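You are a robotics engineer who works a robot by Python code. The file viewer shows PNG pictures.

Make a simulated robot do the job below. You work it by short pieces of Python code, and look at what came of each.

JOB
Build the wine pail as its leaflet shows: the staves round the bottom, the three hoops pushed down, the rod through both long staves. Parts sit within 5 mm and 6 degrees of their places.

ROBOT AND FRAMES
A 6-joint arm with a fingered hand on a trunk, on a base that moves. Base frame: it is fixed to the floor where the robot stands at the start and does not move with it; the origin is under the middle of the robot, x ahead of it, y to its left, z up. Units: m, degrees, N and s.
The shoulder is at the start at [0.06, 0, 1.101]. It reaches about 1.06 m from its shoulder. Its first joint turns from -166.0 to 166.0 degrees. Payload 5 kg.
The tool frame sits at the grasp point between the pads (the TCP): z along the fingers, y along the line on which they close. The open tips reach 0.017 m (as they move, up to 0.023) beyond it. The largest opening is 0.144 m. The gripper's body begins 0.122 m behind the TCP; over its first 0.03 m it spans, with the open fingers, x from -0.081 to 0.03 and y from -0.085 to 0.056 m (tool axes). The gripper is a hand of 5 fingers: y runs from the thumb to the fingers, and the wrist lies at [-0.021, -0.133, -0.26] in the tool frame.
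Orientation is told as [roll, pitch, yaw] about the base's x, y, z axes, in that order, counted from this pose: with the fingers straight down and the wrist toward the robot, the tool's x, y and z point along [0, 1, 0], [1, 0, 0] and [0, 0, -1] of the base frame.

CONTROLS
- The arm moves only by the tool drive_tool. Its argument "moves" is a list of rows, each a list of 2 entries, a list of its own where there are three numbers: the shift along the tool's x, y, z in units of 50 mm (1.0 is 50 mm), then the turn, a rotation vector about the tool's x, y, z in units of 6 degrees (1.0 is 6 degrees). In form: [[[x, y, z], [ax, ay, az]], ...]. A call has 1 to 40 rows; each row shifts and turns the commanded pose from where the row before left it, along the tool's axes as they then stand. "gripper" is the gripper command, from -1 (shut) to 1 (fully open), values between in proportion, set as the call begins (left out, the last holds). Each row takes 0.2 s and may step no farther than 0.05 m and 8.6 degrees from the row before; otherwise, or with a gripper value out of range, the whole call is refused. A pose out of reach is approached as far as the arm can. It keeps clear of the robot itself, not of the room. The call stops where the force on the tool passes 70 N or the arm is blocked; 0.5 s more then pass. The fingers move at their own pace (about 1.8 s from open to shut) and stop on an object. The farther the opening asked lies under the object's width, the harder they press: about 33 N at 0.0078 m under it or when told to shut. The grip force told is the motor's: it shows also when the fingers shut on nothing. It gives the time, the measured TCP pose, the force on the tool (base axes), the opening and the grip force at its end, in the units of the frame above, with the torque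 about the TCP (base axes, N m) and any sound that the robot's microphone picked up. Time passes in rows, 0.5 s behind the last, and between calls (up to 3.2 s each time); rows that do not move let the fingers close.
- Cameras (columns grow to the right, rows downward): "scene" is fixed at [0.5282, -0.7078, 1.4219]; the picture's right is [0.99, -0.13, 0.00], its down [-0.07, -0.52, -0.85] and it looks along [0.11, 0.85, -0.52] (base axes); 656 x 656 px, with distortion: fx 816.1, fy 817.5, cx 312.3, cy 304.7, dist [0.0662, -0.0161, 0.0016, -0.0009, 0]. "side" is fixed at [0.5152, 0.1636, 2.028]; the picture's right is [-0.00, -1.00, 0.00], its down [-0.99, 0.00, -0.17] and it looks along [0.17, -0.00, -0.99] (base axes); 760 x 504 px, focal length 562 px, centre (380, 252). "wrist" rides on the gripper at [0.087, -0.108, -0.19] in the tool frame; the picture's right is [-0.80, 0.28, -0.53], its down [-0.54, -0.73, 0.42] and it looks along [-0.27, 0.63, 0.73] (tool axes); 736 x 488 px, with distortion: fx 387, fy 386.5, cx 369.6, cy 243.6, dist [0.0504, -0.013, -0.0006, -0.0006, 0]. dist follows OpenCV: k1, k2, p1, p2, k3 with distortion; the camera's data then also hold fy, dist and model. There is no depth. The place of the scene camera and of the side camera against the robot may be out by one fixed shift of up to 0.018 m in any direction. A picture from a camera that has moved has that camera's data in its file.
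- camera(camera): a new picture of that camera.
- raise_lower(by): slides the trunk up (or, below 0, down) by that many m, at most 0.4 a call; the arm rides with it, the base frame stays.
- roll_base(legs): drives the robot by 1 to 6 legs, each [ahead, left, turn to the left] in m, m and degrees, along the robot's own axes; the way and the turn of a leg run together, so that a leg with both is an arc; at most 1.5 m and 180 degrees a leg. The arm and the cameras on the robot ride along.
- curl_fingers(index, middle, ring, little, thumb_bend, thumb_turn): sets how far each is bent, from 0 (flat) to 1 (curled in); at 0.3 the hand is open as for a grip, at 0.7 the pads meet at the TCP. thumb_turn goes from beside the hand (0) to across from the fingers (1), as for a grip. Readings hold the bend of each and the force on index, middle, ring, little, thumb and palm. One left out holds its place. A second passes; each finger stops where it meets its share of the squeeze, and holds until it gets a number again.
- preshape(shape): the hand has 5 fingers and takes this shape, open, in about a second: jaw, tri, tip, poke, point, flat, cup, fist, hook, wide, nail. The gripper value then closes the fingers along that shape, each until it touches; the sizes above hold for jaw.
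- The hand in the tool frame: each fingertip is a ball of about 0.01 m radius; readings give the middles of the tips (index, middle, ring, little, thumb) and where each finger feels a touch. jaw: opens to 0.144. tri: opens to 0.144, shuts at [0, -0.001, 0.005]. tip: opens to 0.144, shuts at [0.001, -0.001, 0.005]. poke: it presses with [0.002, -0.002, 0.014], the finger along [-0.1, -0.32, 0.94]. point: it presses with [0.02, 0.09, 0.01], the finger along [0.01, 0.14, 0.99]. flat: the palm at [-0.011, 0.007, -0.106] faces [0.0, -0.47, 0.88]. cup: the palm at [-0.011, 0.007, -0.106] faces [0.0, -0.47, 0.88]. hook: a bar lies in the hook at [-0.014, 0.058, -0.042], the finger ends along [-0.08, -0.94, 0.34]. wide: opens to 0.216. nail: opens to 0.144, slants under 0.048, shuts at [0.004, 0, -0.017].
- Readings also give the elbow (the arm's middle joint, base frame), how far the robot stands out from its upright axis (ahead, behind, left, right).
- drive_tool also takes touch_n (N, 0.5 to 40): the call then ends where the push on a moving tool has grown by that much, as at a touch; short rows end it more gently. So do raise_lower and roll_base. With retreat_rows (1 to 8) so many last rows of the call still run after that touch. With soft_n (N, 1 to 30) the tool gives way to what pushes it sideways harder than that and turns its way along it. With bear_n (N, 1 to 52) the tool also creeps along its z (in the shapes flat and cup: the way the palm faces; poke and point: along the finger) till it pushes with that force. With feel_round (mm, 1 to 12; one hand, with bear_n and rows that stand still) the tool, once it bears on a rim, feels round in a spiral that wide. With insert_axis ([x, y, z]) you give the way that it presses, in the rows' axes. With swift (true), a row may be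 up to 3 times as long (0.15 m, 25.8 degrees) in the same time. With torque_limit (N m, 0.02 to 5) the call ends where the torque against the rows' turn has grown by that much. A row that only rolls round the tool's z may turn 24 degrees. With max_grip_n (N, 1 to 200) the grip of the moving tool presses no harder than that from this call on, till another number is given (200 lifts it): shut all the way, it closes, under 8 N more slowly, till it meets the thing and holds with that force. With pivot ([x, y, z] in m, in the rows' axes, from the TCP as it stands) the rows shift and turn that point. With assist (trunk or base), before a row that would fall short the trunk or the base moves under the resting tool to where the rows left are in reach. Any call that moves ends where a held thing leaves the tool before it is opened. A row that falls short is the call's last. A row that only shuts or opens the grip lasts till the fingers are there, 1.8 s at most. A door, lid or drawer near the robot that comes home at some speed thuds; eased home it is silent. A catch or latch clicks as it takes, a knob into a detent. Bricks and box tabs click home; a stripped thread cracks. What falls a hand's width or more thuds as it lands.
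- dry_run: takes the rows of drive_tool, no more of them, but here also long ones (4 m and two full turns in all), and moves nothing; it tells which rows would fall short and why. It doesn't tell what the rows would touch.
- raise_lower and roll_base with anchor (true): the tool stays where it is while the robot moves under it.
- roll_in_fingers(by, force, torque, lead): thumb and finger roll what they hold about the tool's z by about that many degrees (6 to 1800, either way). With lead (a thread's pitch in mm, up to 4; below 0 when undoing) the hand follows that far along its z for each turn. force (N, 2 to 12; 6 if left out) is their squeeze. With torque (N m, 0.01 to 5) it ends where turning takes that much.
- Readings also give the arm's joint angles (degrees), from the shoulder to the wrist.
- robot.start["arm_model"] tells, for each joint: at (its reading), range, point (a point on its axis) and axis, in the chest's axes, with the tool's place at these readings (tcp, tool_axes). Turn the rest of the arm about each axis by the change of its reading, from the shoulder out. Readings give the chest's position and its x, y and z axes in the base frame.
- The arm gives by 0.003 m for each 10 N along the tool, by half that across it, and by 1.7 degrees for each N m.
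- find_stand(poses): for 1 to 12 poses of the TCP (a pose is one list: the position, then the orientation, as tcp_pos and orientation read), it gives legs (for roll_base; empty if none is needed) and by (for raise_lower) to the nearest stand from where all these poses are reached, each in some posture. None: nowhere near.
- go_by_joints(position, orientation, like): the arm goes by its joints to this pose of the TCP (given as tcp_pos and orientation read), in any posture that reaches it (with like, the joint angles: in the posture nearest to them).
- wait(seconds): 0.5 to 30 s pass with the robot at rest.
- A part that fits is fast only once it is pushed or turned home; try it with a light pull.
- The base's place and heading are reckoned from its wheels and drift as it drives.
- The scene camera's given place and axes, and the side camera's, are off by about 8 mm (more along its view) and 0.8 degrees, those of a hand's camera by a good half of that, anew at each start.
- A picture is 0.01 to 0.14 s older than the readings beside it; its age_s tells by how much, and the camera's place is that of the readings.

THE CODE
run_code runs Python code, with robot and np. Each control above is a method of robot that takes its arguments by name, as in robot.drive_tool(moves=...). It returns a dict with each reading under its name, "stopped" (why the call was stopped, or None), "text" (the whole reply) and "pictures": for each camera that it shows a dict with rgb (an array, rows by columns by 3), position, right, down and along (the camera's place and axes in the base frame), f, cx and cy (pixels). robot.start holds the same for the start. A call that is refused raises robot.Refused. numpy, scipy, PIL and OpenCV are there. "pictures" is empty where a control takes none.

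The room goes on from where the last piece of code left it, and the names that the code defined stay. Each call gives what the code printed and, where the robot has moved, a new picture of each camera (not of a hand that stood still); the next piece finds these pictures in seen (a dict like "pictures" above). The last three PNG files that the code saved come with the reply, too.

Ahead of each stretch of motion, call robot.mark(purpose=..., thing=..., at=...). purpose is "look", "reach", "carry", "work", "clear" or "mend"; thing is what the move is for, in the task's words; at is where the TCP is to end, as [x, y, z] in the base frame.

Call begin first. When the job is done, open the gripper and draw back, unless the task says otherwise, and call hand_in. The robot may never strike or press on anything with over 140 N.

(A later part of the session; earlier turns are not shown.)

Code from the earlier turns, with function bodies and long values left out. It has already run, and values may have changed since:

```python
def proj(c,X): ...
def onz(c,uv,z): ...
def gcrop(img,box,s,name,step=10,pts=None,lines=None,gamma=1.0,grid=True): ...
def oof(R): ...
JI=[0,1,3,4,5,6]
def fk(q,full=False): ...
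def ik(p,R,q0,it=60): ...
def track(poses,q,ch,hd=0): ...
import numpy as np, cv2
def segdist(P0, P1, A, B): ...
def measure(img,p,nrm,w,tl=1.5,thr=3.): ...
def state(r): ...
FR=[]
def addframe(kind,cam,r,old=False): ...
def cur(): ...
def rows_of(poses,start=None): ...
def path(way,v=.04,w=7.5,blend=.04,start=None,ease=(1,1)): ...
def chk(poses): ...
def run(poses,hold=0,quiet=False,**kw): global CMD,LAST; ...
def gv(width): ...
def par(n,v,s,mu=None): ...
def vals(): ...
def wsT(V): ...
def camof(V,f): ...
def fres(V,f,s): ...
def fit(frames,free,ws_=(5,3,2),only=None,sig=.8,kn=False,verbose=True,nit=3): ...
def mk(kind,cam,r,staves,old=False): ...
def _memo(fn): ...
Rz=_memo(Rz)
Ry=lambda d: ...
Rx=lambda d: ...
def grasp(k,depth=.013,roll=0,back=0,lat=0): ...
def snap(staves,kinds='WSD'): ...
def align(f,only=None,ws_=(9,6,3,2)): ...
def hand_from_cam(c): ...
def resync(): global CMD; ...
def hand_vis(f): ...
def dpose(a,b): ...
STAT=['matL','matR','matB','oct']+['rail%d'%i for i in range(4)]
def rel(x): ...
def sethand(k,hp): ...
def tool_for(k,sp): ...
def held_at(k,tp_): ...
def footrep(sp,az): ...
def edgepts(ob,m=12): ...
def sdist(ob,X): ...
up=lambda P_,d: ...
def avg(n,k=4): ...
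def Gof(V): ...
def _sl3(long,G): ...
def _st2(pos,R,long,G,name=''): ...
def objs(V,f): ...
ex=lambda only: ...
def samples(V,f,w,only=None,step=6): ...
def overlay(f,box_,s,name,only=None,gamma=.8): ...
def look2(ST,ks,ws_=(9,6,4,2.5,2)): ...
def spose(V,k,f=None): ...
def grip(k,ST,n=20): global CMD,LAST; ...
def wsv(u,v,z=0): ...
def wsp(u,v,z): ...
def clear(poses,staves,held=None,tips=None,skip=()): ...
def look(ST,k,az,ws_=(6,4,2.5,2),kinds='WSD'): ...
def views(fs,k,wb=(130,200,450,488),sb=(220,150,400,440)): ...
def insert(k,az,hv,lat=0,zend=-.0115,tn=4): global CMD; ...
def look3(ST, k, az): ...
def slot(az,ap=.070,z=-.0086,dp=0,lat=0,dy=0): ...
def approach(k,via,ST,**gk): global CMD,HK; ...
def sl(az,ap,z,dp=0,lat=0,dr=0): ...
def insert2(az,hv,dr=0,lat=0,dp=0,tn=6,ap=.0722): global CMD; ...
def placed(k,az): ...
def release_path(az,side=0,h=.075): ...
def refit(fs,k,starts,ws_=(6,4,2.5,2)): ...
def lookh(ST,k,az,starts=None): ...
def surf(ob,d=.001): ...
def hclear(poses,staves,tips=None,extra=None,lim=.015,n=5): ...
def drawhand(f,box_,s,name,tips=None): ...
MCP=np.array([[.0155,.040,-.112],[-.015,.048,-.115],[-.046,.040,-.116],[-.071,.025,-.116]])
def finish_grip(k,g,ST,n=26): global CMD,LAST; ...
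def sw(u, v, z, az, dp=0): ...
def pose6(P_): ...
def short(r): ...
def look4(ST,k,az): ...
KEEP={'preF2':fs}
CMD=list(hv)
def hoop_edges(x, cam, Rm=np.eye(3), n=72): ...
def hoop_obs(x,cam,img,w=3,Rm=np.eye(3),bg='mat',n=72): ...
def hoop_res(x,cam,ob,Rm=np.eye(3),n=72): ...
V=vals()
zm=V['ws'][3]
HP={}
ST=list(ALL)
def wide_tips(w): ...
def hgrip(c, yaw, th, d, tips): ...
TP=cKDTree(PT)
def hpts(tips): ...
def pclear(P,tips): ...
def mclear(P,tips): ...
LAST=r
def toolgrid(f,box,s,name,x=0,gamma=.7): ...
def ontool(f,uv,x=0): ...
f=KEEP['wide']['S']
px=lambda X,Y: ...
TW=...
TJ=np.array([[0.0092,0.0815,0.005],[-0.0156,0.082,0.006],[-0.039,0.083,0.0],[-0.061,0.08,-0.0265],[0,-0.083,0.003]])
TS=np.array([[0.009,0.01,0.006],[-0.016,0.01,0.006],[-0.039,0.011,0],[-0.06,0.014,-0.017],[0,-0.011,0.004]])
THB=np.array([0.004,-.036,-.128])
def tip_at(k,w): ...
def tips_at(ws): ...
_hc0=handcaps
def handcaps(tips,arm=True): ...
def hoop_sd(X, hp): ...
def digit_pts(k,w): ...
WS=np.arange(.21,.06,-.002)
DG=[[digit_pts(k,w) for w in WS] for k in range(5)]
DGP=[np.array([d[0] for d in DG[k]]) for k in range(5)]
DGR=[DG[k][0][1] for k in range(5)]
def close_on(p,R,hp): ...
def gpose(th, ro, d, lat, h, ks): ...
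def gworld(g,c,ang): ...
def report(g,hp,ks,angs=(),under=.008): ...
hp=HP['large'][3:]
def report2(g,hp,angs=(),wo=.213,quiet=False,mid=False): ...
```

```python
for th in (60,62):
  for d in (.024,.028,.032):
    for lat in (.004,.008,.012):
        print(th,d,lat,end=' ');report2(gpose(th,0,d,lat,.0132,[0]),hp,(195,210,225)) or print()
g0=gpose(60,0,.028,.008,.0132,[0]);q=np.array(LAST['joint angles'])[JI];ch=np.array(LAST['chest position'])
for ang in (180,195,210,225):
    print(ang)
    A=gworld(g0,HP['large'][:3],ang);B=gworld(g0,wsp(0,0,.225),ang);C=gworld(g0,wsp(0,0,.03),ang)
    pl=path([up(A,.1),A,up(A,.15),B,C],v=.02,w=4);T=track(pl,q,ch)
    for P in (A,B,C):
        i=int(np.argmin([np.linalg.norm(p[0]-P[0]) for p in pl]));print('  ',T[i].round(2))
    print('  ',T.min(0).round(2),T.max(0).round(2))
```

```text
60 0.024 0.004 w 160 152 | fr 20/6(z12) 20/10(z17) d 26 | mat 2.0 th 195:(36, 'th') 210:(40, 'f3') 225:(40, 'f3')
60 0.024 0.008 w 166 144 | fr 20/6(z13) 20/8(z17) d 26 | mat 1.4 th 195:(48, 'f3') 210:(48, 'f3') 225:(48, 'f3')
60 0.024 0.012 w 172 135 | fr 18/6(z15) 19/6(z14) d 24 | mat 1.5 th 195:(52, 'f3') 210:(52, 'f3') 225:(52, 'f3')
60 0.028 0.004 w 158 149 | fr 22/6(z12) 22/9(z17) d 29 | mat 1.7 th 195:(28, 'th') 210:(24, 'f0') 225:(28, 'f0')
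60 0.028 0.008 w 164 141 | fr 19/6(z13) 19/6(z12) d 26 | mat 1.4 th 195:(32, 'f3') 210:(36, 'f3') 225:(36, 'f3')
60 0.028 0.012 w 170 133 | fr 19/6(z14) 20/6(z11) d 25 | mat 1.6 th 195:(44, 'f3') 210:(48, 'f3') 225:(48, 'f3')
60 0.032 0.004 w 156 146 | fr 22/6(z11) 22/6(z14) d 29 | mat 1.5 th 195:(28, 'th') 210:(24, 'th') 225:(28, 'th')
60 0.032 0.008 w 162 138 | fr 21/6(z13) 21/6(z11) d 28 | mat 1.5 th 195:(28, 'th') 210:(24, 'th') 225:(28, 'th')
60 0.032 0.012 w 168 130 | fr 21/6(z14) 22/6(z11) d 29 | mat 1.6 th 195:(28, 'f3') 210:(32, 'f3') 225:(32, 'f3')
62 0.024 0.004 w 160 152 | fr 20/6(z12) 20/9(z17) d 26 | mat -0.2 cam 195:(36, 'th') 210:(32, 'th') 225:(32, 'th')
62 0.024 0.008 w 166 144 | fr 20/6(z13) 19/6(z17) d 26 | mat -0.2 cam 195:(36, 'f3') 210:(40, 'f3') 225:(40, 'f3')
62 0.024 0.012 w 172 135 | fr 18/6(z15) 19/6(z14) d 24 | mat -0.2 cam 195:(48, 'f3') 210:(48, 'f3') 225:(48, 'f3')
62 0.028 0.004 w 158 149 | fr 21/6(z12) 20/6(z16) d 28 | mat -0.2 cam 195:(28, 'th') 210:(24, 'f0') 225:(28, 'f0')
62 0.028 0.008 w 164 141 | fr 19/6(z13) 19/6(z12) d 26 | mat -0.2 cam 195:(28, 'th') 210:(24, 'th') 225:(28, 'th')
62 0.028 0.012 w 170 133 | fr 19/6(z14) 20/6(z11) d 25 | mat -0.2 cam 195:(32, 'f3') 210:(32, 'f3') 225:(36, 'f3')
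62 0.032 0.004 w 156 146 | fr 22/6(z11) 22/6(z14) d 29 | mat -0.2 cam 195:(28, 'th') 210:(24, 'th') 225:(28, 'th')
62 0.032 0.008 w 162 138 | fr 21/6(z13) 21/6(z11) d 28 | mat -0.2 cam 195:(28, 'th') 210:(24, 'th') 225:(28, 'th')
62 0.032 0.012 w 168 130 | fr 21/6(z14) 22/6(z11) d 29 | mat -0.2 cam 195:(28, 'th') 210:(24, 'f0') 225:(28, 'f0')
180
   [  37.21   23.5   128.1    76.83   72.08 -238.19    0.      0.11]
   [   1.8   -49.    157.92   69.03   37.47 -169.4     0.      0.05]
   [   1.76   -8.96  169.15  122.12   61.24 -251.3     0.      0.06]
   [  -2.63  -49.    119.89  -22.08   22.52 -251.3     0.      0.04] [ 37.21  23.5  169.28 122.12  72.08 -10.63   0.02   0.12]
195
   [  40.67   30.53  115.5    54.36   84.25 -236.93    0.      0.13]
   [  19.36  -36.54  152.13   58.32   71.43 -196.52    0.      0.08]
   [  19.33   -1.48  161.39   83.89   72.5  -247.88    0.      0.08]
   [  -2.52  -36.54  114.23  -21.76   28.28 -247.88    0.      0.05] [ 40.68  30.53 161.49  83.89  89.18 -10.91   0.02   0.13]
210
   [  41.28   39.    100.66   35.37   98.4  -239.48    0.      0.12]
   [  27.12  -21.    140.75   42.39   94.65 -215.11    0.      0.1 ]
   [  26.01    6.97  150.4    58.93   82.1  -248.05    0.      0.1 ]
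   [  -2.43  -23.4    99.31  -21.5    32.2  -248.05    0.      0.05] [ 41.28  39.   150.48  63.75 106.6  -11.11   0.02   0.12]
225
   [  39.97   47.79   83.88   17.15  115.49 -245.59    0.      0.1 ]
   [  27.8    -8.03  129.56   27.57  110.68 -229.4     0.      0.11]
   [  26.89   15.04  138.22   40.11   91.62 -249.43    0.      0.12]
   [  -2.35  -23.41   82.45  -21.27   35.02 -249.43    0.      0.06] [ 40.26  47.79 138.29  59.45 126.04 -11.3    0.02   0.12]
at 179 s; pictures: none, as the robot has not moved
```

```python
g0=gpose(60,0,.031,.007,.0135,[0])
report2(g0,hp,range(0,181,15))
def sols(P,ch,n=40):
    rng=np.random.default_rng(0);S=[]
    for i in range(n):
        q0=np.r_[rng.uniform(-40,40),rng.uniform(-20,40),rng.uniform(60,130),rng.uniform(-160,160,3)]
        qq,e,s=ik(P[0]-ch,P[1],q0)
        qq=(qq+180)%360-180
        if e<1e-3 and qq[2]>0 and abs(qq[0])<100 and not any(np.abs(qq-x[:6]).max()<3 for x in S): S.append(np.r_[qq,s])
    return S
for ang in (0,15,30,45,60,90,120,135,150,165):
    print(ang,[[s.round(0).astype(int)[:6].tolist() for s in sols(gworld(g0,c,ang),ch,8) if s[4]>0] for c in (HP['large'][:3],wsp(0,0,.225),wsp(0,0,.03))])
```

```text
w 161 141 | fr 20/6(z13) 20/6(z11) d 27 | mat 1.7 th 0:(28, 'th') 15:(28, 'th') 30:(24, 'f0') 45:(28, 'f0') 60:(28, 'f0') 75:(28, 'f0') 90:(32, 'f0') 105:(28, 'f0') 120:(28, 'th') 135:(32, 'th') 150:(28, 'th') 165:(24, 'th') 180:(28, 'th')
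0 [[], [], []]
15 [[], [], []]
30 [[[-6, 83, 20, -123, 153, -17]], [], [[-29, 55, 68, -104, 158, 10]]]
45 [[[-10, 63, 57, -100, 119, 17]], [], [[-34, 49, 78, -95, 138, 23]]]
60 [[[-13, 52, 78, -98, 100, 31]], [[-40, 28, 83, -113, 148, -2]], [[-40, 43, 89, -91, 123, 32]]]
90 [[[-15, 34, 111, -112, 73, 54]], [[-49, 11, 108, -100, 114, 16]], [[-49, 29, 114, -94, 98, 46]]]
120 [[[-6, 21, 135, -154, 58, 79]], [[-55, -12, 132, -99, 86, 23]], [[-55, 14, 140, -109, 79, 60]]]
135 [[[5, 18, 142, 175, 56, 93]], [[-53, -25, 143, -99, 70, 23]], [[-53, 6, 152, -124, 71, 68]]]
150 [[[18, 17, 143, 139, 58, 105]], [[-46, -40, 152, -94, 46, 18]], [[-46, -3, 163, -146, 64, 77]]]
165 [[[30, 20, 138, 106, 64, 114]], [[-26, -51, 157, -55, 12, -17]], [[-26, -10, 170, 176, 56, 92]]]
at 179 s; pictures: none, as the robot has not moved
```

```python
tpg,co=report2(g0,hp,());Hl,Hr,Hn=hpts(tpg)
for ang in (195,205,215,225,235):
    best={}
    for z in np.arange(.225,.028,-.005):
        P=gworld(g0,wsp(0,0,z),ang);d=TP.query(P[0]+Hl@P[1].T)[0]-Hr
        for n in set(Hn):
            if d[Hn==n].min()<best.get(n,(.02,))[0]: best[n]=(d[Hn==n].min(),z)
    print(ang,{str(n):(round(v[0]*1e3,1),round(v[1]*1e3)) for n,v in best.items()})
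A=gworld(g0,HP['large'][:3],183);preA=up(A,.05)
qA=[s for s in sols(preA,ch,12) if s[4]>0][0][:6];print(qA.round(0))
def jpath(q0,q1,ch,n):
    s=np.linspace(0,1,n+1)[1:];s=s*s*(3-2*s)*.6+s*.4
    return [(lambda P:(P[0]+ch,P[1]))(fk(q0+(q1-q0)*t)) for t in s]
def wsc(p): return (np.array(p)-wsp(0,0,0))@wsT(V)[1]
jp=jpath(q,qA,ch,24)
Hl2,Hr2,Hn2=hpts(tips_at([.19,.213,.213,.213,.16]))
for P in jp[::2]:
    X=P[0]+Hl2@P[1].T;print(wsc(P[0]).round(3),np.round(oof(P[1])),'pail',round((TP.query(X)[0]-Hr2).min()*1e3),'low',round((X[:,2]-Hr2-zm).min()*1e3))
print('cam',wsc(A[0]+A[1]@[.087,-.108,-.19]),'wrist',wsc(A[0]+A[1]@[-.021,-.133,-.26]))
B=gworld(g0,wsp(0,0,.228),220);C=gworld(g0,wsp(0,0,.03),220)
pl=path([A,up(A,.05),gworld(g0,wsp(.15,-.17,.2),205),B,C],start=preA,v=.03,w=4);T=track(pl,qA,ch);print(T[::2].round(2))
f=KEEP['wide']['D'];c=camof(V,f);print('shirt',[wsc(x).round(3) for x in onz(c,[(630,180),(624,322),(640,337)],zm+.01)])
```

```text
w 161 141 | fr 20/6(z13) 20/6(z11) d 27 | mat 1.7 th
195 {'th': (np.float64(1.1), 30), 'f0': (np.float64(1.4), 30), 'f3': (np.float64(3.4), 30), 'palm': (np.float64(16.3), 30)}
205 {'th': (np.float64(1.3), 30), 'f0': (np.float64(1.3), 30), 'f3': (np.float64(3.2), 30), 'palm': (np.float64(16.0), 30)}
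215 {'th': (np.float64(1.2), 30), 'f0': (np.float64(1.4), 30), 'f3': (np.float64(3.0), 30), 'palm': (np.float64(16.7), 30)}
225 {'th': (np.float64(1.2), 30), 'f0': (np.float64(1.2), 30), 'f3': (np.float64(3.0), 30), 'palm': (np.float64(17.0), 30)}
235 {'th': (np.float64(1.3), 30), 'f0': (np.float64(1.3), 30), 'f3': (np.float64(2.7), 30), 'palm': (np.float64(17.2), 30)}
[ 38.  19. 127.  70.  74. 128.]
[ 0.044 -0.081  0.263] [-2.  1. -3.] pail 59 low 254
[ 0.041 -0.07   0.242] [  7.   6. -12.] pail 41 low 235
[ 0.042 -0.056  0.22 ] [ 17.  15. -25.] pail 36 low 193
[ 0.049 -0.044  0.202] [ 27.  28. -39.] pail 43 low 143
[ 0.065 -0.039  0.187] [ 32.  44. -56.] pail 44 low 97
[ 0.088 -0.045  0.173] [ 27.  62. -83.] pail 38 low 65
[ 0.113 -0.065  0.159] [ -16.   74. -145.] pail 2 low 45
[ 0.136 -0.095  0.141] [-62.  63. 150.] pail -10 low 38
[ 0.152 -0.13   0.122] [-71.  44. 124.] pail -9 low 36
[ 0.161 -0.164  0.102] [-70.  27. 108.] pail 10 low 42
[ 0.165 -0.194  0.085] [-66.  12.  96.] pail 30 low 51
[ 0.166 -0.217  0.072] [-62.   1.  87.] pail 56 low 58
cam [-0.0391 -0.3382  0.0324] wrist [-0.045  -0.3689  0.1597]
[[ 38.3   20.98 126.56  70.33  74.29 125.8    0.     0.12]
 [ 38.3   22.65 126.49  71.12  74.34 124.     0.     0.12]
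 [ 39.08  15.99 124.79  61.06  78.8  131.49   0.01   0.12]
 [ 39.79  11.81 120.65  48.75  88.18 135.42   0.01   0.12]
 [ 39.83   9.09 115.24  37.97  99.31 136.6    0.     0.12]
 [ 37.79   3.32 119.78  34.77 102.88 135.25   0.     0.12]
 [ 34.93  -3.   125.61  33.43 104.38 134.6    0.     0.12]
 [ 31.25  -9.43 130.88  32.69 105.41 135.05   0.     0.11]
 [ 27.4  -13.55 136.05  33.52 104.31 134.78   0.     0.11]
 [ 27.39  -7.24 139.96  36.96  98.83 127.84   0.     0.11]
 [ 27.39   1.14 142.26  40.93  93.55 120.05   0.     0.11]
 [ 27.39   9.92 142.82  44.72  89.39 112.71   0.     0.12]]
shirt [array([ 0.297, -0.401,  0.01 ]), array([-0.011, -0.403,  0.01 ]), array([-0.038, -0.437,  0.01 ])]
at 179 s; pictures: none, as the robot has not moved
```

```python
def bump(jp,off):
    n=len(jp);s=np.linspace(0,1,n+1)[1:];s=s*s*(3-2*s)*.6+s*.4
    return [(p+wsv(*off)*np.sin(np.pi*t),R) for (p,R),t in zip(jp,s)]
def armclear(pl,q,ch):
    T=track(pl,q,ch);m=9
    for t in T:
        p,R,pts,axs=fk(t[:6],True);pts=pts+ch;X=np.vstack([np.linspace(pts[i],pts[i+1],6) for i in range(1,5)]);m=min(m,TP.query(X)[0].min()-.055)
    return T,round(m*1e3)
def sweep(pl,tips,step=1):
    Hl2,Hr2,Hn2=hpts(tips);o=[]
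    for P in pl[::step]:
        X=P[0]+Hl2@P[1].T;o.append((round((TP.query(X)[0]-Hr2).min()*1e3),round((X[:,2]-Hr2-zm).min()*1e3)))
    return o
q0=track([tuple(CMD)],q,ch)[0][:6]
pl=bump(jpath(q0,qA,ch,27),(.03,-.04,.075));pl[-1]=preA
T,m=armclear(pl,q,ch);print(T[::3].round(2),m,np.abs(np.diff(T[:,:6],axis=0)).max(0).round(1));print(sweep(pl,tips_at([.19,.213,.213,.213,.16])))
rows=rows_of(pl);print(max(np.linalg.norm(r_[1])*6 for r_ in rows),max(np.linalg.norm(r_[0])*.05 for r_ in rows))
print(robot.dry_run(moves=rows)['text'])
```

```text
[[ -1.89 -20.29 118.55 -21.09  53.93  -7.73   0.     0.08]
 [  2.98 -16.41 115.98 -13.86  58.57   0.01   0.     0.1 ]
 [  9.11 -11.17 112.74  -5.8   65.47  13.24   0.     0.11]
 [ 15.41  -5.5  110.16   2.6   72.59  32.08   0.     0.12]
 [ 21.2   -0.26 109.84  12.52  77.16  55.02   0.     0.12]
 [ 26.24   4.28 112.44  24.95  77.8   78.82   0.     0.12]
 [ 30.56   8.56 117.01  39.28  75.84  99.51   0.     0.12]
 [ 34.2   13.   121.73  53.43  74.03 114.55   0.     0.12]
 [ 37.02  17.22 125.2   64.66  73.83 123.97   0.     0.12]] 188 [2.1 1.9 1.6 4.9 2.5 8. ]
[(64, 260), (60, 259), (57, 256), (55, 249), (57, 237), (62, 223), (70, 208), (80, 193), (90, 179), (101, 165), (114, 153), (99, 142), (82, 134), (66, 125), (50, 116), (37, 108), (29, 103), (25, 95), (28, 88), (32, 83), (36, 78), (36, 74), (40, 70), (46, 67), (53, 65), (61, 63), (68, 53)]
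13.034800403440439 0.02033158090270687
every row is in reach
fingertips at the last pose, as now bent (base frame): [[0.759, -0.071, 0.908], [0.771, -0.072, 0.928], [0.78, -0.075, 0.951], [0.776, -0.087, 0.983], [0.739, -0.301, 0.905]]
at 179 s; pictures: scene, wrist, side
```

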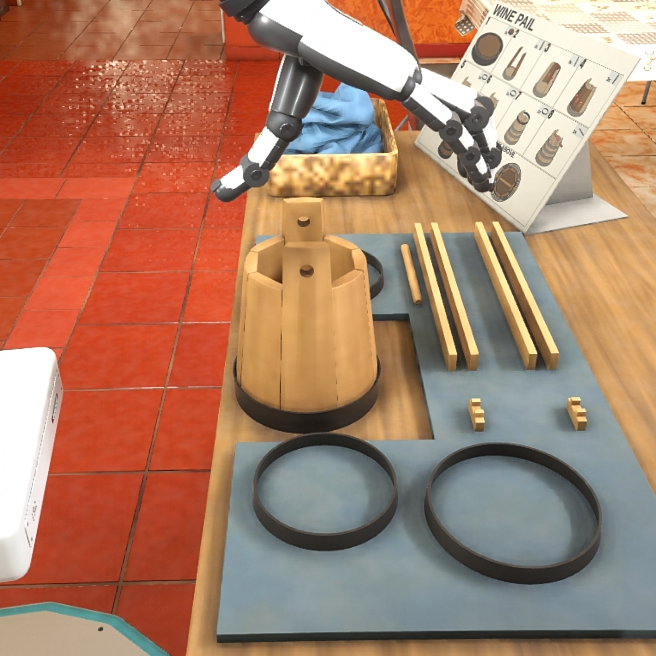

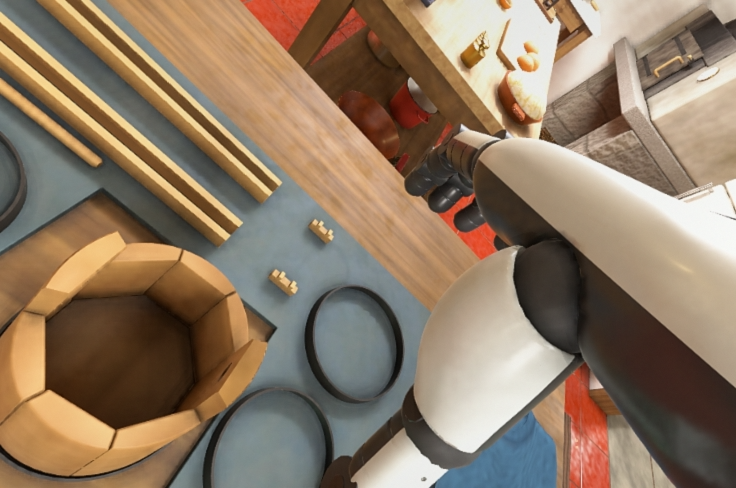

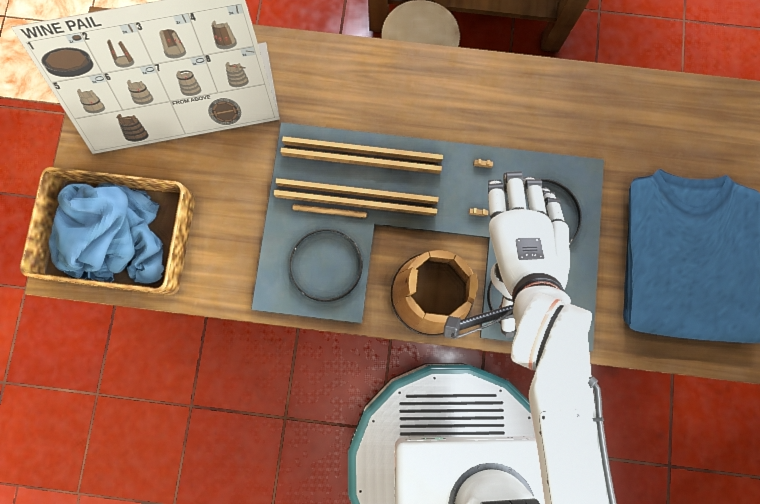

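```python
_hc1=handcaps
def handcaps(tips,arm=True):
    return _hc1(tips,arm)+([(np.array([.01,-.10,-.222]),np.array([.095,-.127,-.212]),.018,'cam')] if arm else [])
w_=bump(jpath(q0,qA,ch,40),(.042,-.055,.085));w_[-1]=preA
pl=path(w_,v=.04,w=8.2,blend=0)
T,m=armclear(pl,q,ch);print(len(pl),m,np.abs(np.diff(T[:,:6],axis=0)).max(0).round(1));print(sweep(pl,tips_at([.19,.213,.213,.213,.16])))
rows=rows_of(pl);print(max(np.linalg.norm(r_[1])*6 for r_ in rows));tx=robot.dry_run(moves=rows)['text'];print(tx)
assert 'every row is in reach' in tx
robot.mark(purpose='reach',thing='large hoop',at=A[0].tolist())
r=robot.curl_fingers(index=.225,middle=.12,ring=.08,little=0.,thumb_bend=.24);LAST=r;print(r['clock'],r['bend'],r['fingertips'])
r=run(pl,hold=1);print(short(LAST),r['bend'],r['fingertips'])
fs=snap(ST)
```

```text
35 198 [2.2 1.7 1.5 4.  2.2 5.1]
[(66, 261), (62, 260), (59, 258), (58, 251), (60, 241), (65, 230), (72, 219), (79, 208), (86, 198), (94, 189), (103, 180), (113, 172), (123, 165), (126, 158), (117, 152), (107, 146), (97, 142), (86, 136), (76, 130), (67, 124), (58, 119), (51, 115), (46, 111), (42, 105), (41, 100), (42, 95), (44, 90), (45, 85), (45, 81), (44, 77), (46, 73), (50, 69), (57, 65), (64, 63), (68, 53)]
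8.030996627495444
every row is in reach
fingertips at the last pose, as now bent (base frame): [[0.759, -0.071, 0.908], [0.772, -0.072, 0.928], [0.78, -0.075, 0.951], [0.776, -0.087, 0.983], [0.74, -0.301, 0.905]]
180.3 [0.23, 0.22, 0.17, 0.0, 0.15, 1.0] [[0.0109, 0.1012, -0.0086], [-0.0155, 0.1046, -0.0023], [-0.0426, 0.1114, -0.0134], [-0.0771, 0.1113, -0.0556], [-0.0241, -0.0853, -0.0019]]
{'stopped': None, 'clock': 188.4, 'tcp_pos': [0.771, -0.1865, 0.8993], 'orientation': [-59.8, -2.4, 83.6], 'contact_force': [-0.2, 0.4, 0.2], 'wrist_torque': [-0.03, 0.0, 0.01], 'gripper_width': 0.1724, 'finger_force': 0.0, 'finger forces': [0.0, 0.0, 0.0, 0.1, 0.0, 0.1], 'joint angles': [38.2, 19.0, 0.0, 127.0, 69.8, 73.9, 127.6]}
   joints allow a turn about the tool's z of [110.0, -110.0]
  off mm [-0.2 -2.1  0.1] deg [-0.05  0.18 -0.16]
[] [0.22, 0.12, 0.08, 0.0, 0.22, 1.0] [[0.01, 0.0982, -0.0032], [-0.0157, 0.1254, -0.0069], [-0.0442, 0.1251, -0.0205], [-0.075, 0.1085, -0.0514], [-0.0254, -0.0866, -0.0022]]
at 188 s; pictures: scene, wrist, side
```

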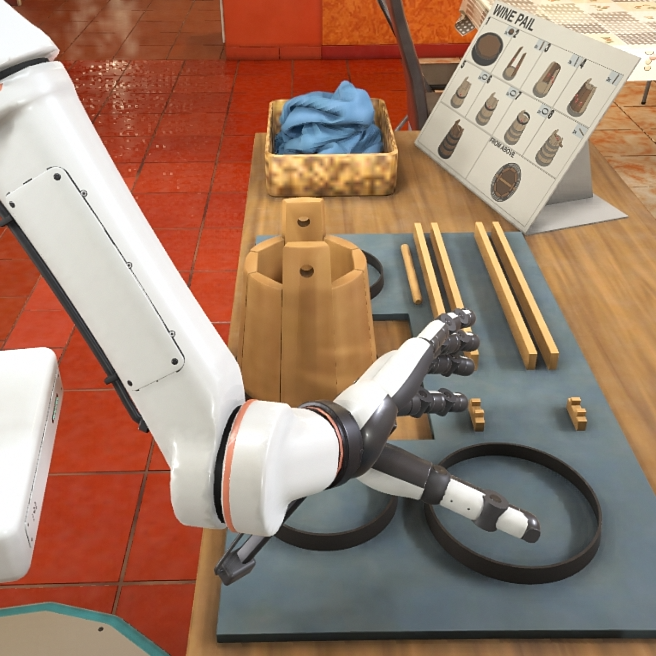

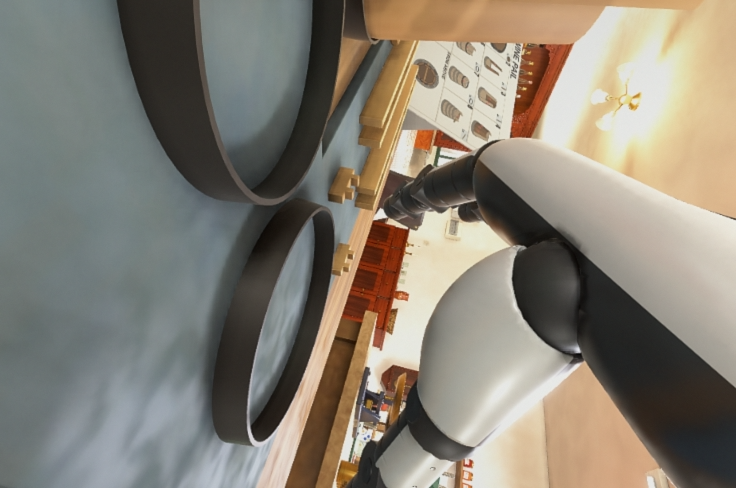

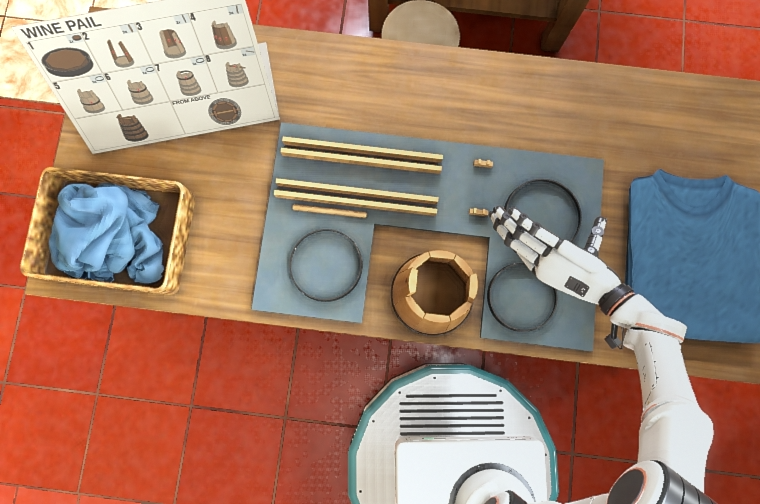

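```python
KEEP['preL']=fs
seen_=set()
for i,f in enumerate(FR):
    t=tuple(np.round(f['st']['tips'][4],4))
    if t not in seen_: seen_.add(t);print(i,f['kind'],np.round(f['st']['tips'][4],4),np.round(f['st']['tips'][0],4))
print(LAST['text'])
drawhand(fs['S'],(330,280,620,600),3.5,'hs.png')
```

```text
0 S [ 0.0002 -0.0833  0.0032] [0.0097 0.0809 0.0049]
3 S [ 0.0002 -0.082   0.0032] [0.012  0.0792 0.0053]
6 W [-0.0004 -0.0361  0.0033] [0.013  0.0352 0.0064]
9 S [-0.0004 -0.0348  0.0033] [0.013  0.0339 0.0064]
11 W [-0.0005 -0.0148  0.0041] [0.0118 0.0162 0.0052]
20 W [ 0.0002 -0.0324  0.0052] [0.0137 0.0316 0.0059]
24 W [-0.0006 -0.016   0.0037] [0.0115 0.0138 0.0064]
33 W [-0.0011 -0.0323  0.0038] [0.013  0.0313 0.0057]
38 W [ 0.0006 -0.0165  0.0035] [0.0124 0.012  0.0057]
47 W [ 0.0003 -0.0308  0.0039] [0.0128 0.0288 0.005 ]
49 W [ 0.0017 -0.0153  0.004 ] [0.01   0.0165 0.0017]
52 W [ 0.0022 -0.0144  0.0052] [0.0094 0.0158 0.0023]
64 W [-0.0017 -0.0274  0.0044] [0.0082 0.0281 0.0047]
67 W [ 0.0002 -0.0312  0.0042] [0.0139 0.0302 0.0062]
69 W [ 0.     -0.0151  0.0037] [0.0121 0.0146 0.0053]
78 W [-0.0015 -0.0299  0.0037] [0.0121 0.0291 0.0066]
81 W [-0.0001 -0.0316  0.0036] [0.0121 0.0304 0.006 ]
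83 W [-0.0002 -0.0179  0.0048] [0.012  0.0109 0.0061]
95 W [-0.001  -0.0176  0.0046] [0.012  0.0109 0.0061]
98 W [-0.0006 -0.0285  0.0037] [0.0124 0.0281 0.0061]
101 W [ 0.0001 -0.0313  0.0042] [0.0121 0.0299 0.0064]
103 W [-0.0001 -0.0146  0.0038] [0.0135 0.0148 0.0058]
109 W [-0.0004 -0.0301  0.0038] [0.0123 0.0278 0.0059]
114 W [-0.0002 -0.0174  0.0041] [0.0123 0.0117 0.0064]
120 W [ 0.0008 -0.018   0.0049] [0.0121 0.0131 0.0049]
123 W [-0.0017 -0.1168 -0.0215] [ 0.0087  0.1145 -0.0226]
126 W [-0.0254 -0.0866 -0.0022] [ 0.01    0.0982 -0.0032]
clock: 188.4
tcp_pos: [0.771, -0.1865, 0.8993]
orientation: [-59.8, -2.4, 83.6]
contact_force: [-0.2, 0.4, 0.2]
wrist_torque: [-0.03, 0.0, 0.01]
gripper_width: 0.1724
finger_force: 0.0
shape: fingers
bend: [0.22, 0.12, 0.08, 0.0, 0.22, 1.0]
finger forces: [0.0, 0.0, 0.0, 0.1, 0.0, 0.1]
fingertips: [[0.01, 0.0982, -0.0032], [-0.0157, 0.1254, -0.0069], [-0.0442, 0.1251, -0.0205], [-0.075, 0.1085, -0.0514], [-0.0254, -0.0866, -0.0022]]
joint angles: [38.2, 19.0, 0.0, 127.0, 69.8, 73.9, 127.6]
elbow: [0.3378, -0.1396, 1.3605]
joints allow a turn about the tool's z of: [110.0, -110.0]
trunk travel left (down, up): [-0.449, 0.141]
robot x, y, heading: [0.1531, -0.0433, 0.2]
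stands out: [0.647, 0.319, 0.319, 0.323]
chest position: [0.1574, -0.0437, 1.0389]
chest axes: [[1.0, -0.0012, -0.0007], [0.0012, 1.0, 0.0002], [0.0007, -0.0002, 1.0]]
at 188 s; pictures: hs.png
```

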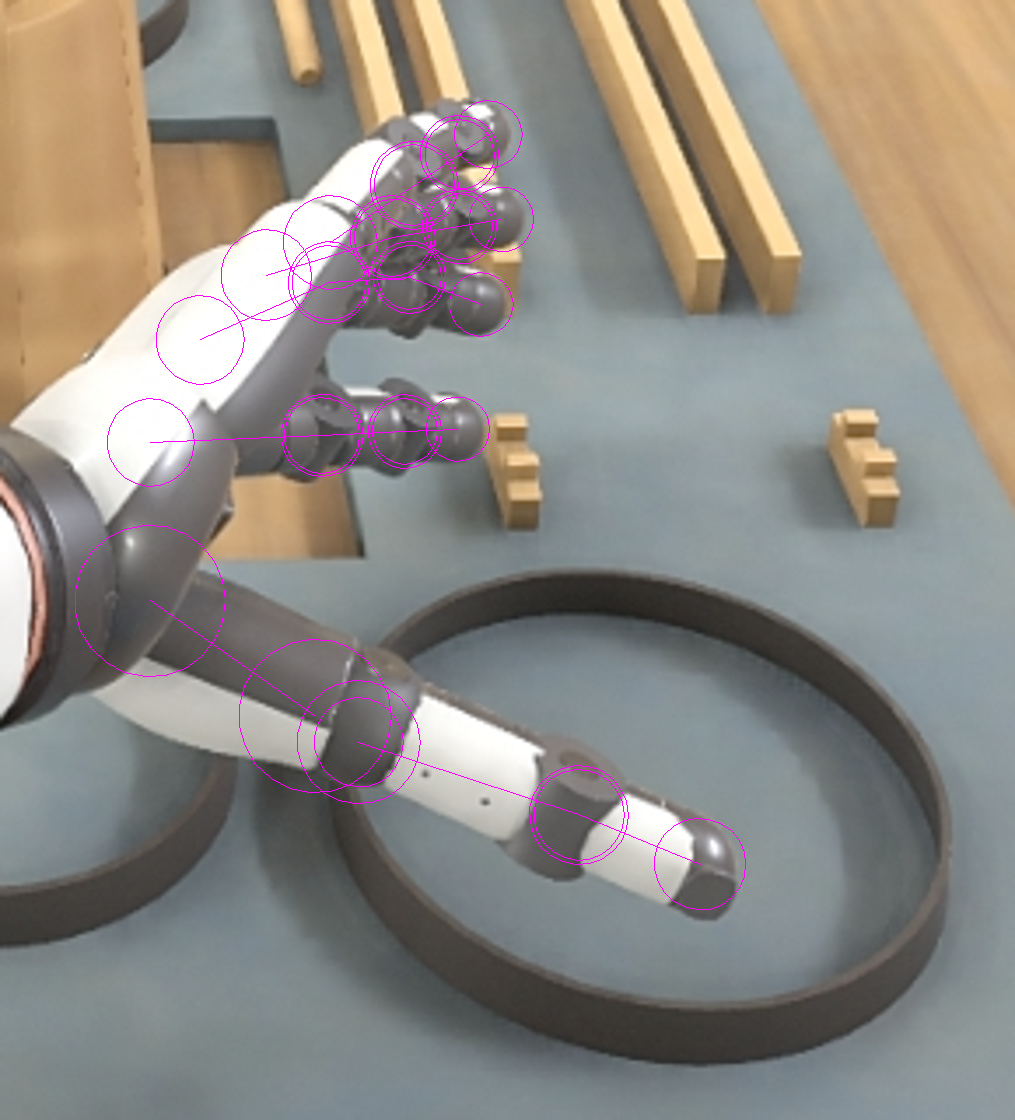

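```python
r=robot.curl_fingers(thumb_turn=.87);LAST=r;print(r['clock'],r['bend'],r['fingertips'])
```

```text
189.6 [0.22, 0.12, 0.08, 0.0, 0.31, 0.86] [[0.01, 0.0982, -0.0032], [-0.0157, 0.1254, -0.0069], [-0.0442, 0.1251, -0.0205], [-0.075, 0.1085, -0.0514], [0.0262, -0.0919, -0.0009]]
at 190 s; pictures: scene, wrist, side
```

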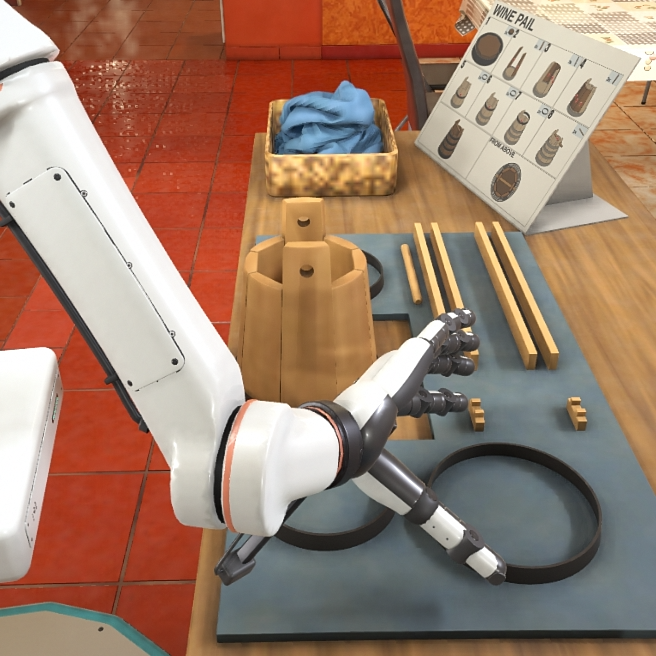

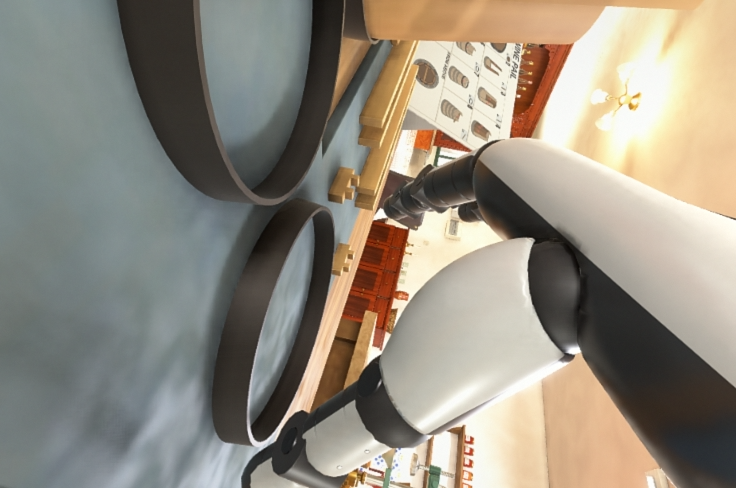

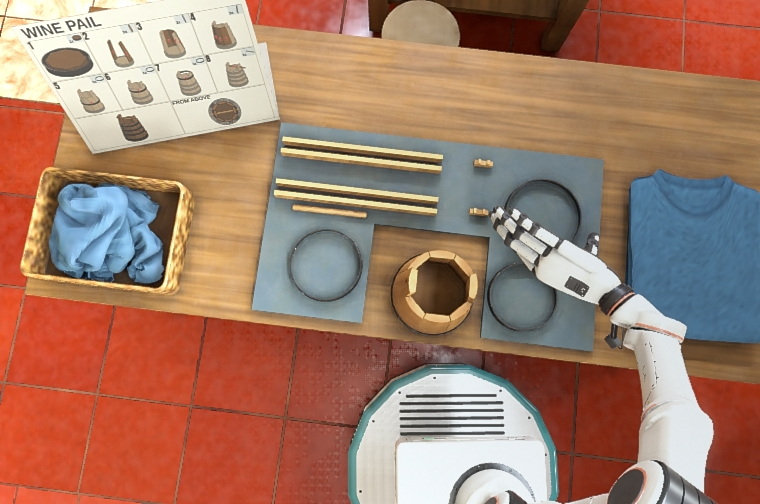

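```python
r=robot.curl_fingers(index=.205,thumb_bend=.30,thumb_turn=.95);LAST=r;print(r['clock'],r['bend'],r['fingertips'])
fs=snap(ST);align(fs['W'],only=STAT);hv=hand_vis(fs['W']);print(dpose(hv,CMD),dpose(hv,cur()))
drawhand(fs['S'],(330,280,620,600),3.5,'hs.png')
c=camof(vals(),fs['W']);L=[proj(c,np.r_[e[0],e[0][:1]]) for nm in ('large',) for e in hoop_edges(HP[nm],c)]
gcrop(fs['W']['cam']['rgb'],(150,0,520,488),2.5,'h.png',lines=L,grid=False,gamma=.6)
```

```text
190.5 [0.2, 0.12, 0.08, 0.0, 0.27, 0.93] [[0.0105, 0.1023, -0.0055], [-0.0157, 0.1254, -0.0069], [-0.0442, 0.1251, -0.0205], [-0.075, 0.1085, -0.0514], [0.0112, -0.0842, 0.0034]]
n129 [-0.0011 -0.0003  0.0015 -0.0012 -0.0006  0.0022] 140 0.28
(array([-1.1, -0.3, -1.2]), array([-0.15,  0.08, -0.12])) (array([-0.9,  1.9, -1.4]), array([-0.1 , -0.09, -0.06]))
at 191 s; pictures: scene, wrist, side, hs.png, h.png
```

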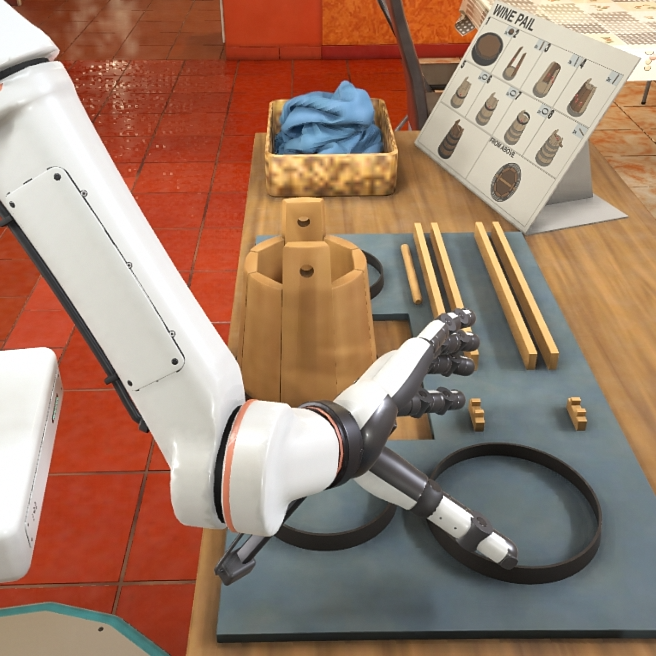

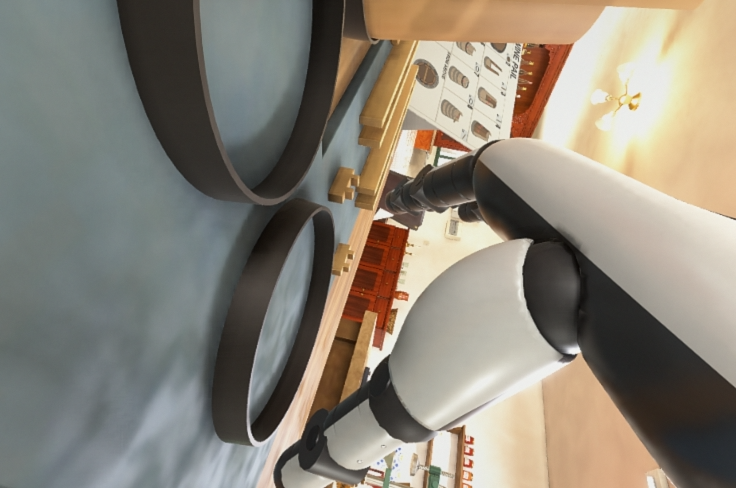

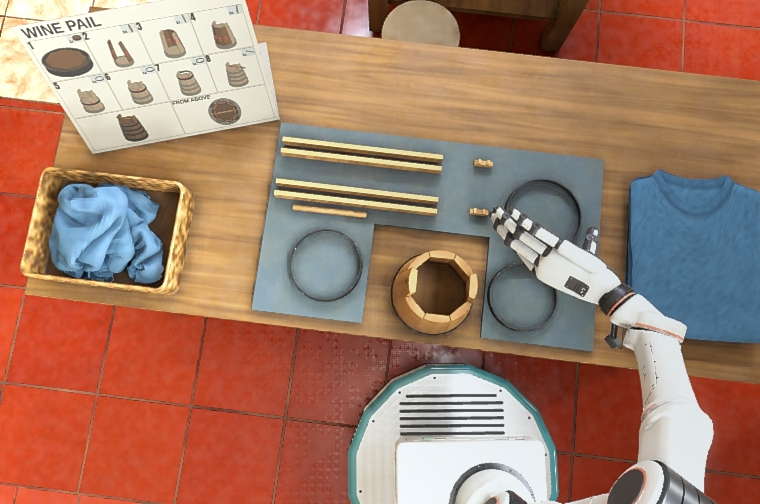

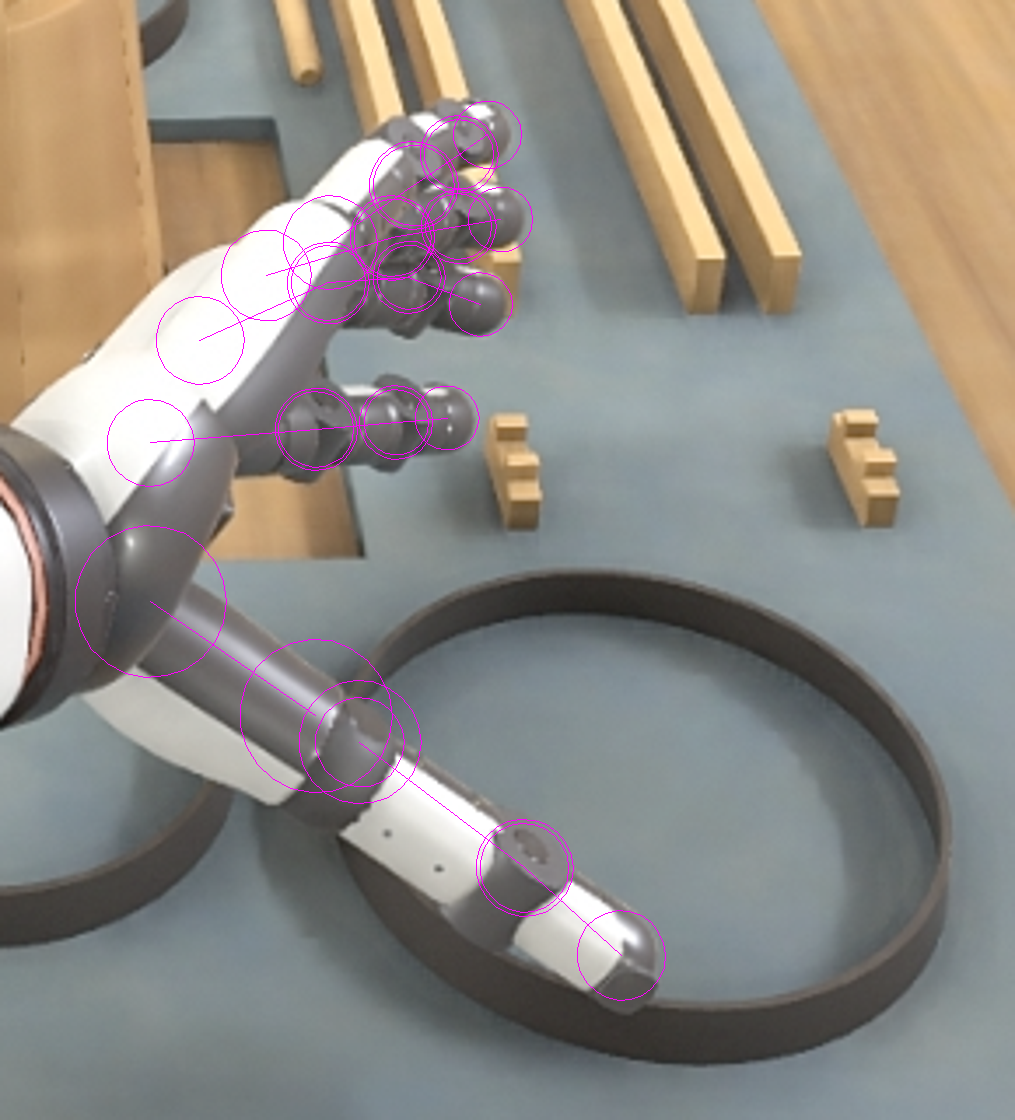

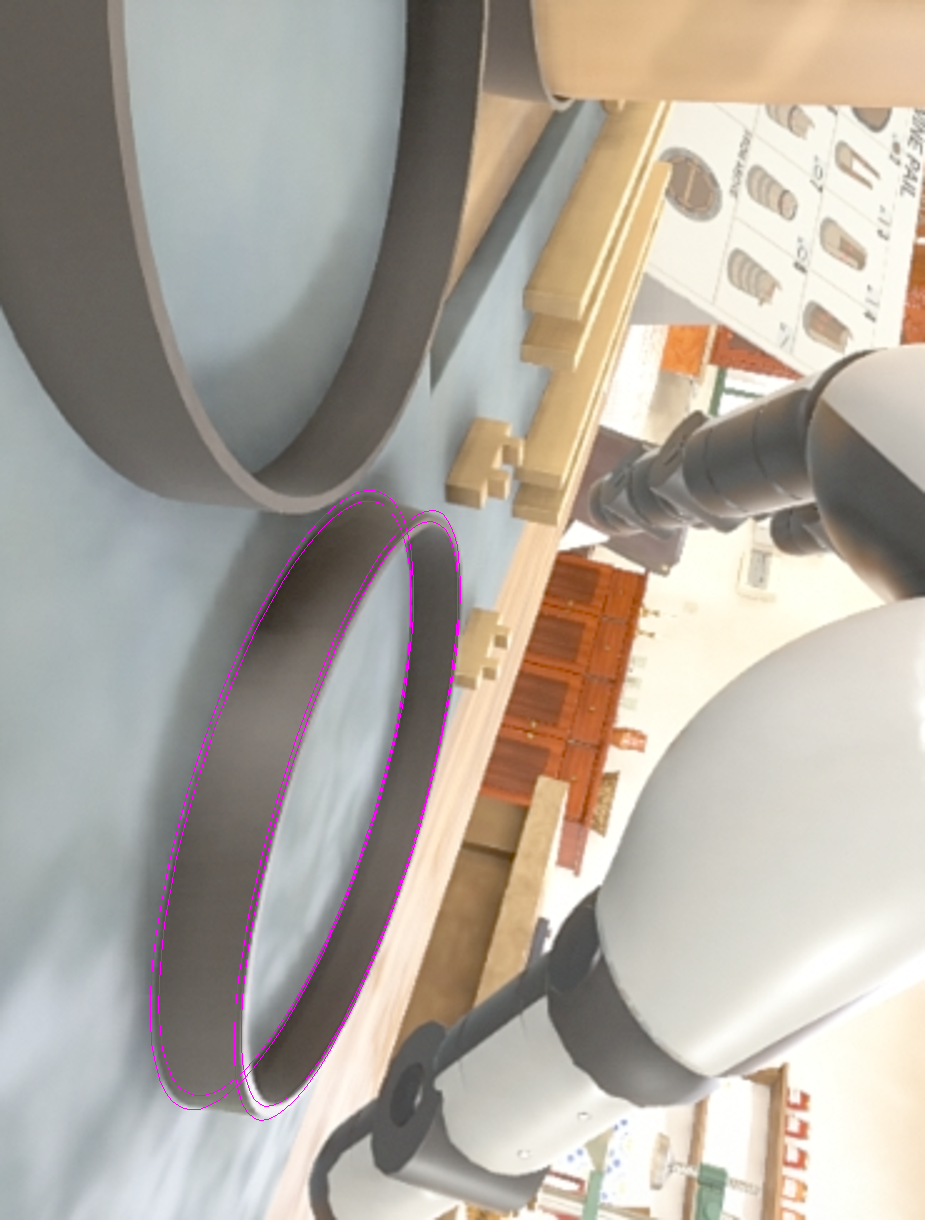

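```python
TP0=np.array(LAST['fingertips'])
IDX=np.array([[.0105,.1023,-.0055],[.01,.0982,-.0032],[.0092,.0815,.005],[.009,.01,.006]])
def ctips(yi,yt):
    t=TP0.copy();t[0]=[np.interp(yi,IDX[::-1,1],IDX[::-1,j]) for j in range(3)];t[4]=[.0112+(yt+.084)*.05,yt,.0035];return t
_hc2=handcaps
def handcaps(tips,arm=True):
    Cp=_hc2(tips,arm);tx=tips[4][0];out=[]
    for A_,B_,r_,nm in Cp:
        if nm=='th' and abs(tx)>.004:
            A_,B_=A_.copy(),B_.copy()
            for X in (A_,B_): X[0]=.004+(tx-.004)*np.clip((X[2]+.135)/.138,0,1)+.003*(X[2]<-.05)
        out.append((A_,B_,r_,nm))
    return out
def cgrip(th,yt,d,hp,h=.013):
    rc=hp[0]+hp[3]*(1-h/hp[2])+.0100;Lc=2*np.sqrt(rc**2-d**2)
    from scipy.optimize import brentq
    yi=brentq(lambda y:np.linalg.norm(ctips(y,yt)[0]-ctips(y,yt)[4])-Lc,.03,.1022);tp=ctips(yi,yt)
    a=tp[0]-tp[4];a/=np.linalg.norm(a);m=(tp[0]+tp[4])/2;zt=np.array([0,0,1.])-a*a[2];zt/=np.linalg.norm(zt);B=np.c_[np.cross(a,zt),a,zt]
    R=np.diag([1.,-1,-1])@Ry(-th)@B.T
    return (np.array([d,0,h])-R@m,R),tp
def creport(g,tp,hp,zs=(.03,),ang=220):
    Hl,Hr,Hn=hpts(tp);X=g[0]+Hl@g[1].T;dh=hoop_sd(X,hp)[0]-Hr;far=np.min([np.linalg.norm(Hl-tp[i],axis=1) for i in (0,4)],0)>.012
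    s='yi %.1f hoop-gap(other) %s mat %s'%(tp[0][1]*1e3,{str(n):round(dh[far&(Hn==n)].min()*1e3,1) for n in ('f0','th')},{str(n):round((X[:,2]-Hr)[Hn==n].min()*1e3,1) for n in ('f0','th','cam')})
    for z in zs:
        P=gworld(g,wsp(0,0,z),ang);d=TP.query(P[0]+Hl@P[1].T)[0]-Hr;s+=' z%d %s'%(z*1e3,{str(n):round(d[Hn==n].min()*1e3,1) for n in sorted(set(Hn)) if d[Hn==n].min()<.012})
    print(s.replace('np.float64',''))
for th in (58,61,64):
    for d in (.028,.031,.034):
        g,tp=cgrip(th,-.077,d,hp);print(th,d,end=' ');creport(g,tp,hp)
```

```text
58 0.028 yi 97.2 hoop-gap(other) {'f0': (-0.2), 'th': (0.3)} mat {'f0': (3.7), 'th': (2.5), 'cam': (27.3)} z30 {'f0': (0.3), 'f2': (11.9), 'f3': (0.7), 'palm': (11.0), 'th': (0.7)}
58 0.031 yi 95.1 hoop-gap(other) {'f0': (0.3), 'th': (0.7)} mat {'f0': (3.7), 'th': (2.5), 'cam': (27.3)} z30 {'f0': (1.4), 'f3': (4.0), 'th': (0.8)}
58 0.034 yi 92.9 hoop-gap(other) {'f0': (0.9), 'th': (1.2)} mat {'f0': (3.7), 'th': (2.5), 'cam': (27.2)} z30 {'f0': (1.8), 'f3': (7.4), 'th': (0.7)}
61 0.028 yi 97.2 hoop-gap(other) {'f0': (-0.2), 'th': (0.3)} mat {'f0': (3.7), 'th': (2.5), 'cam': (16.6)} z30 {'f0': (0.5), 'f3': (5.2), 'th': (0.7)}
61 0.031 yi 95.1 hoop-gap(other) {'f0': (0.4), 'th': (0.7)} mat {'f0': (3.7), 'th': (2.5), 'cam': (16.5)} z30 {'f0': (1.5), 'f3': (8.5), 'th': (0.8)}
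61 0.034 yi 92.9 hoop-gap(other) {'f0': (1.0), 'th': (1.2)} mat {'f0': (3.7), 'th': (2.5), 'cam': (16.5)} z30 {'f0': (1.8), 'f3': (11.9), 'th': (0.7)}
64 0.028 yi 97.2 hoop-gap(other) {'f0': (-0.3), 'th': (0.3)} mat {'f0': (3.7), 'th': (2.5), 'cam': (5.7)} z30 {'f0': (0.6), 'f3': (9.7), 'th': (0.7)}
64 0.031 yi 95.1 hoop-gap(other) {'f0': (0.5), 'th': (0.8)} mat {'f0': (3.7), 'th': (2.5), 'cam': (5.7)} z30 {'f0': (1.6), 'th': (0.8)}
64 0.034 yi 92.9 hoop-gap(other) {'f0': (1.0), 'th': (1.2)} mat {'f0': (3.7), 'th': (2.5), 'cam': (5.6)} z30 {'f0': (1.8), 'th': (0.7)}
at 191 s; pictures: none, as the robot has not moved
```

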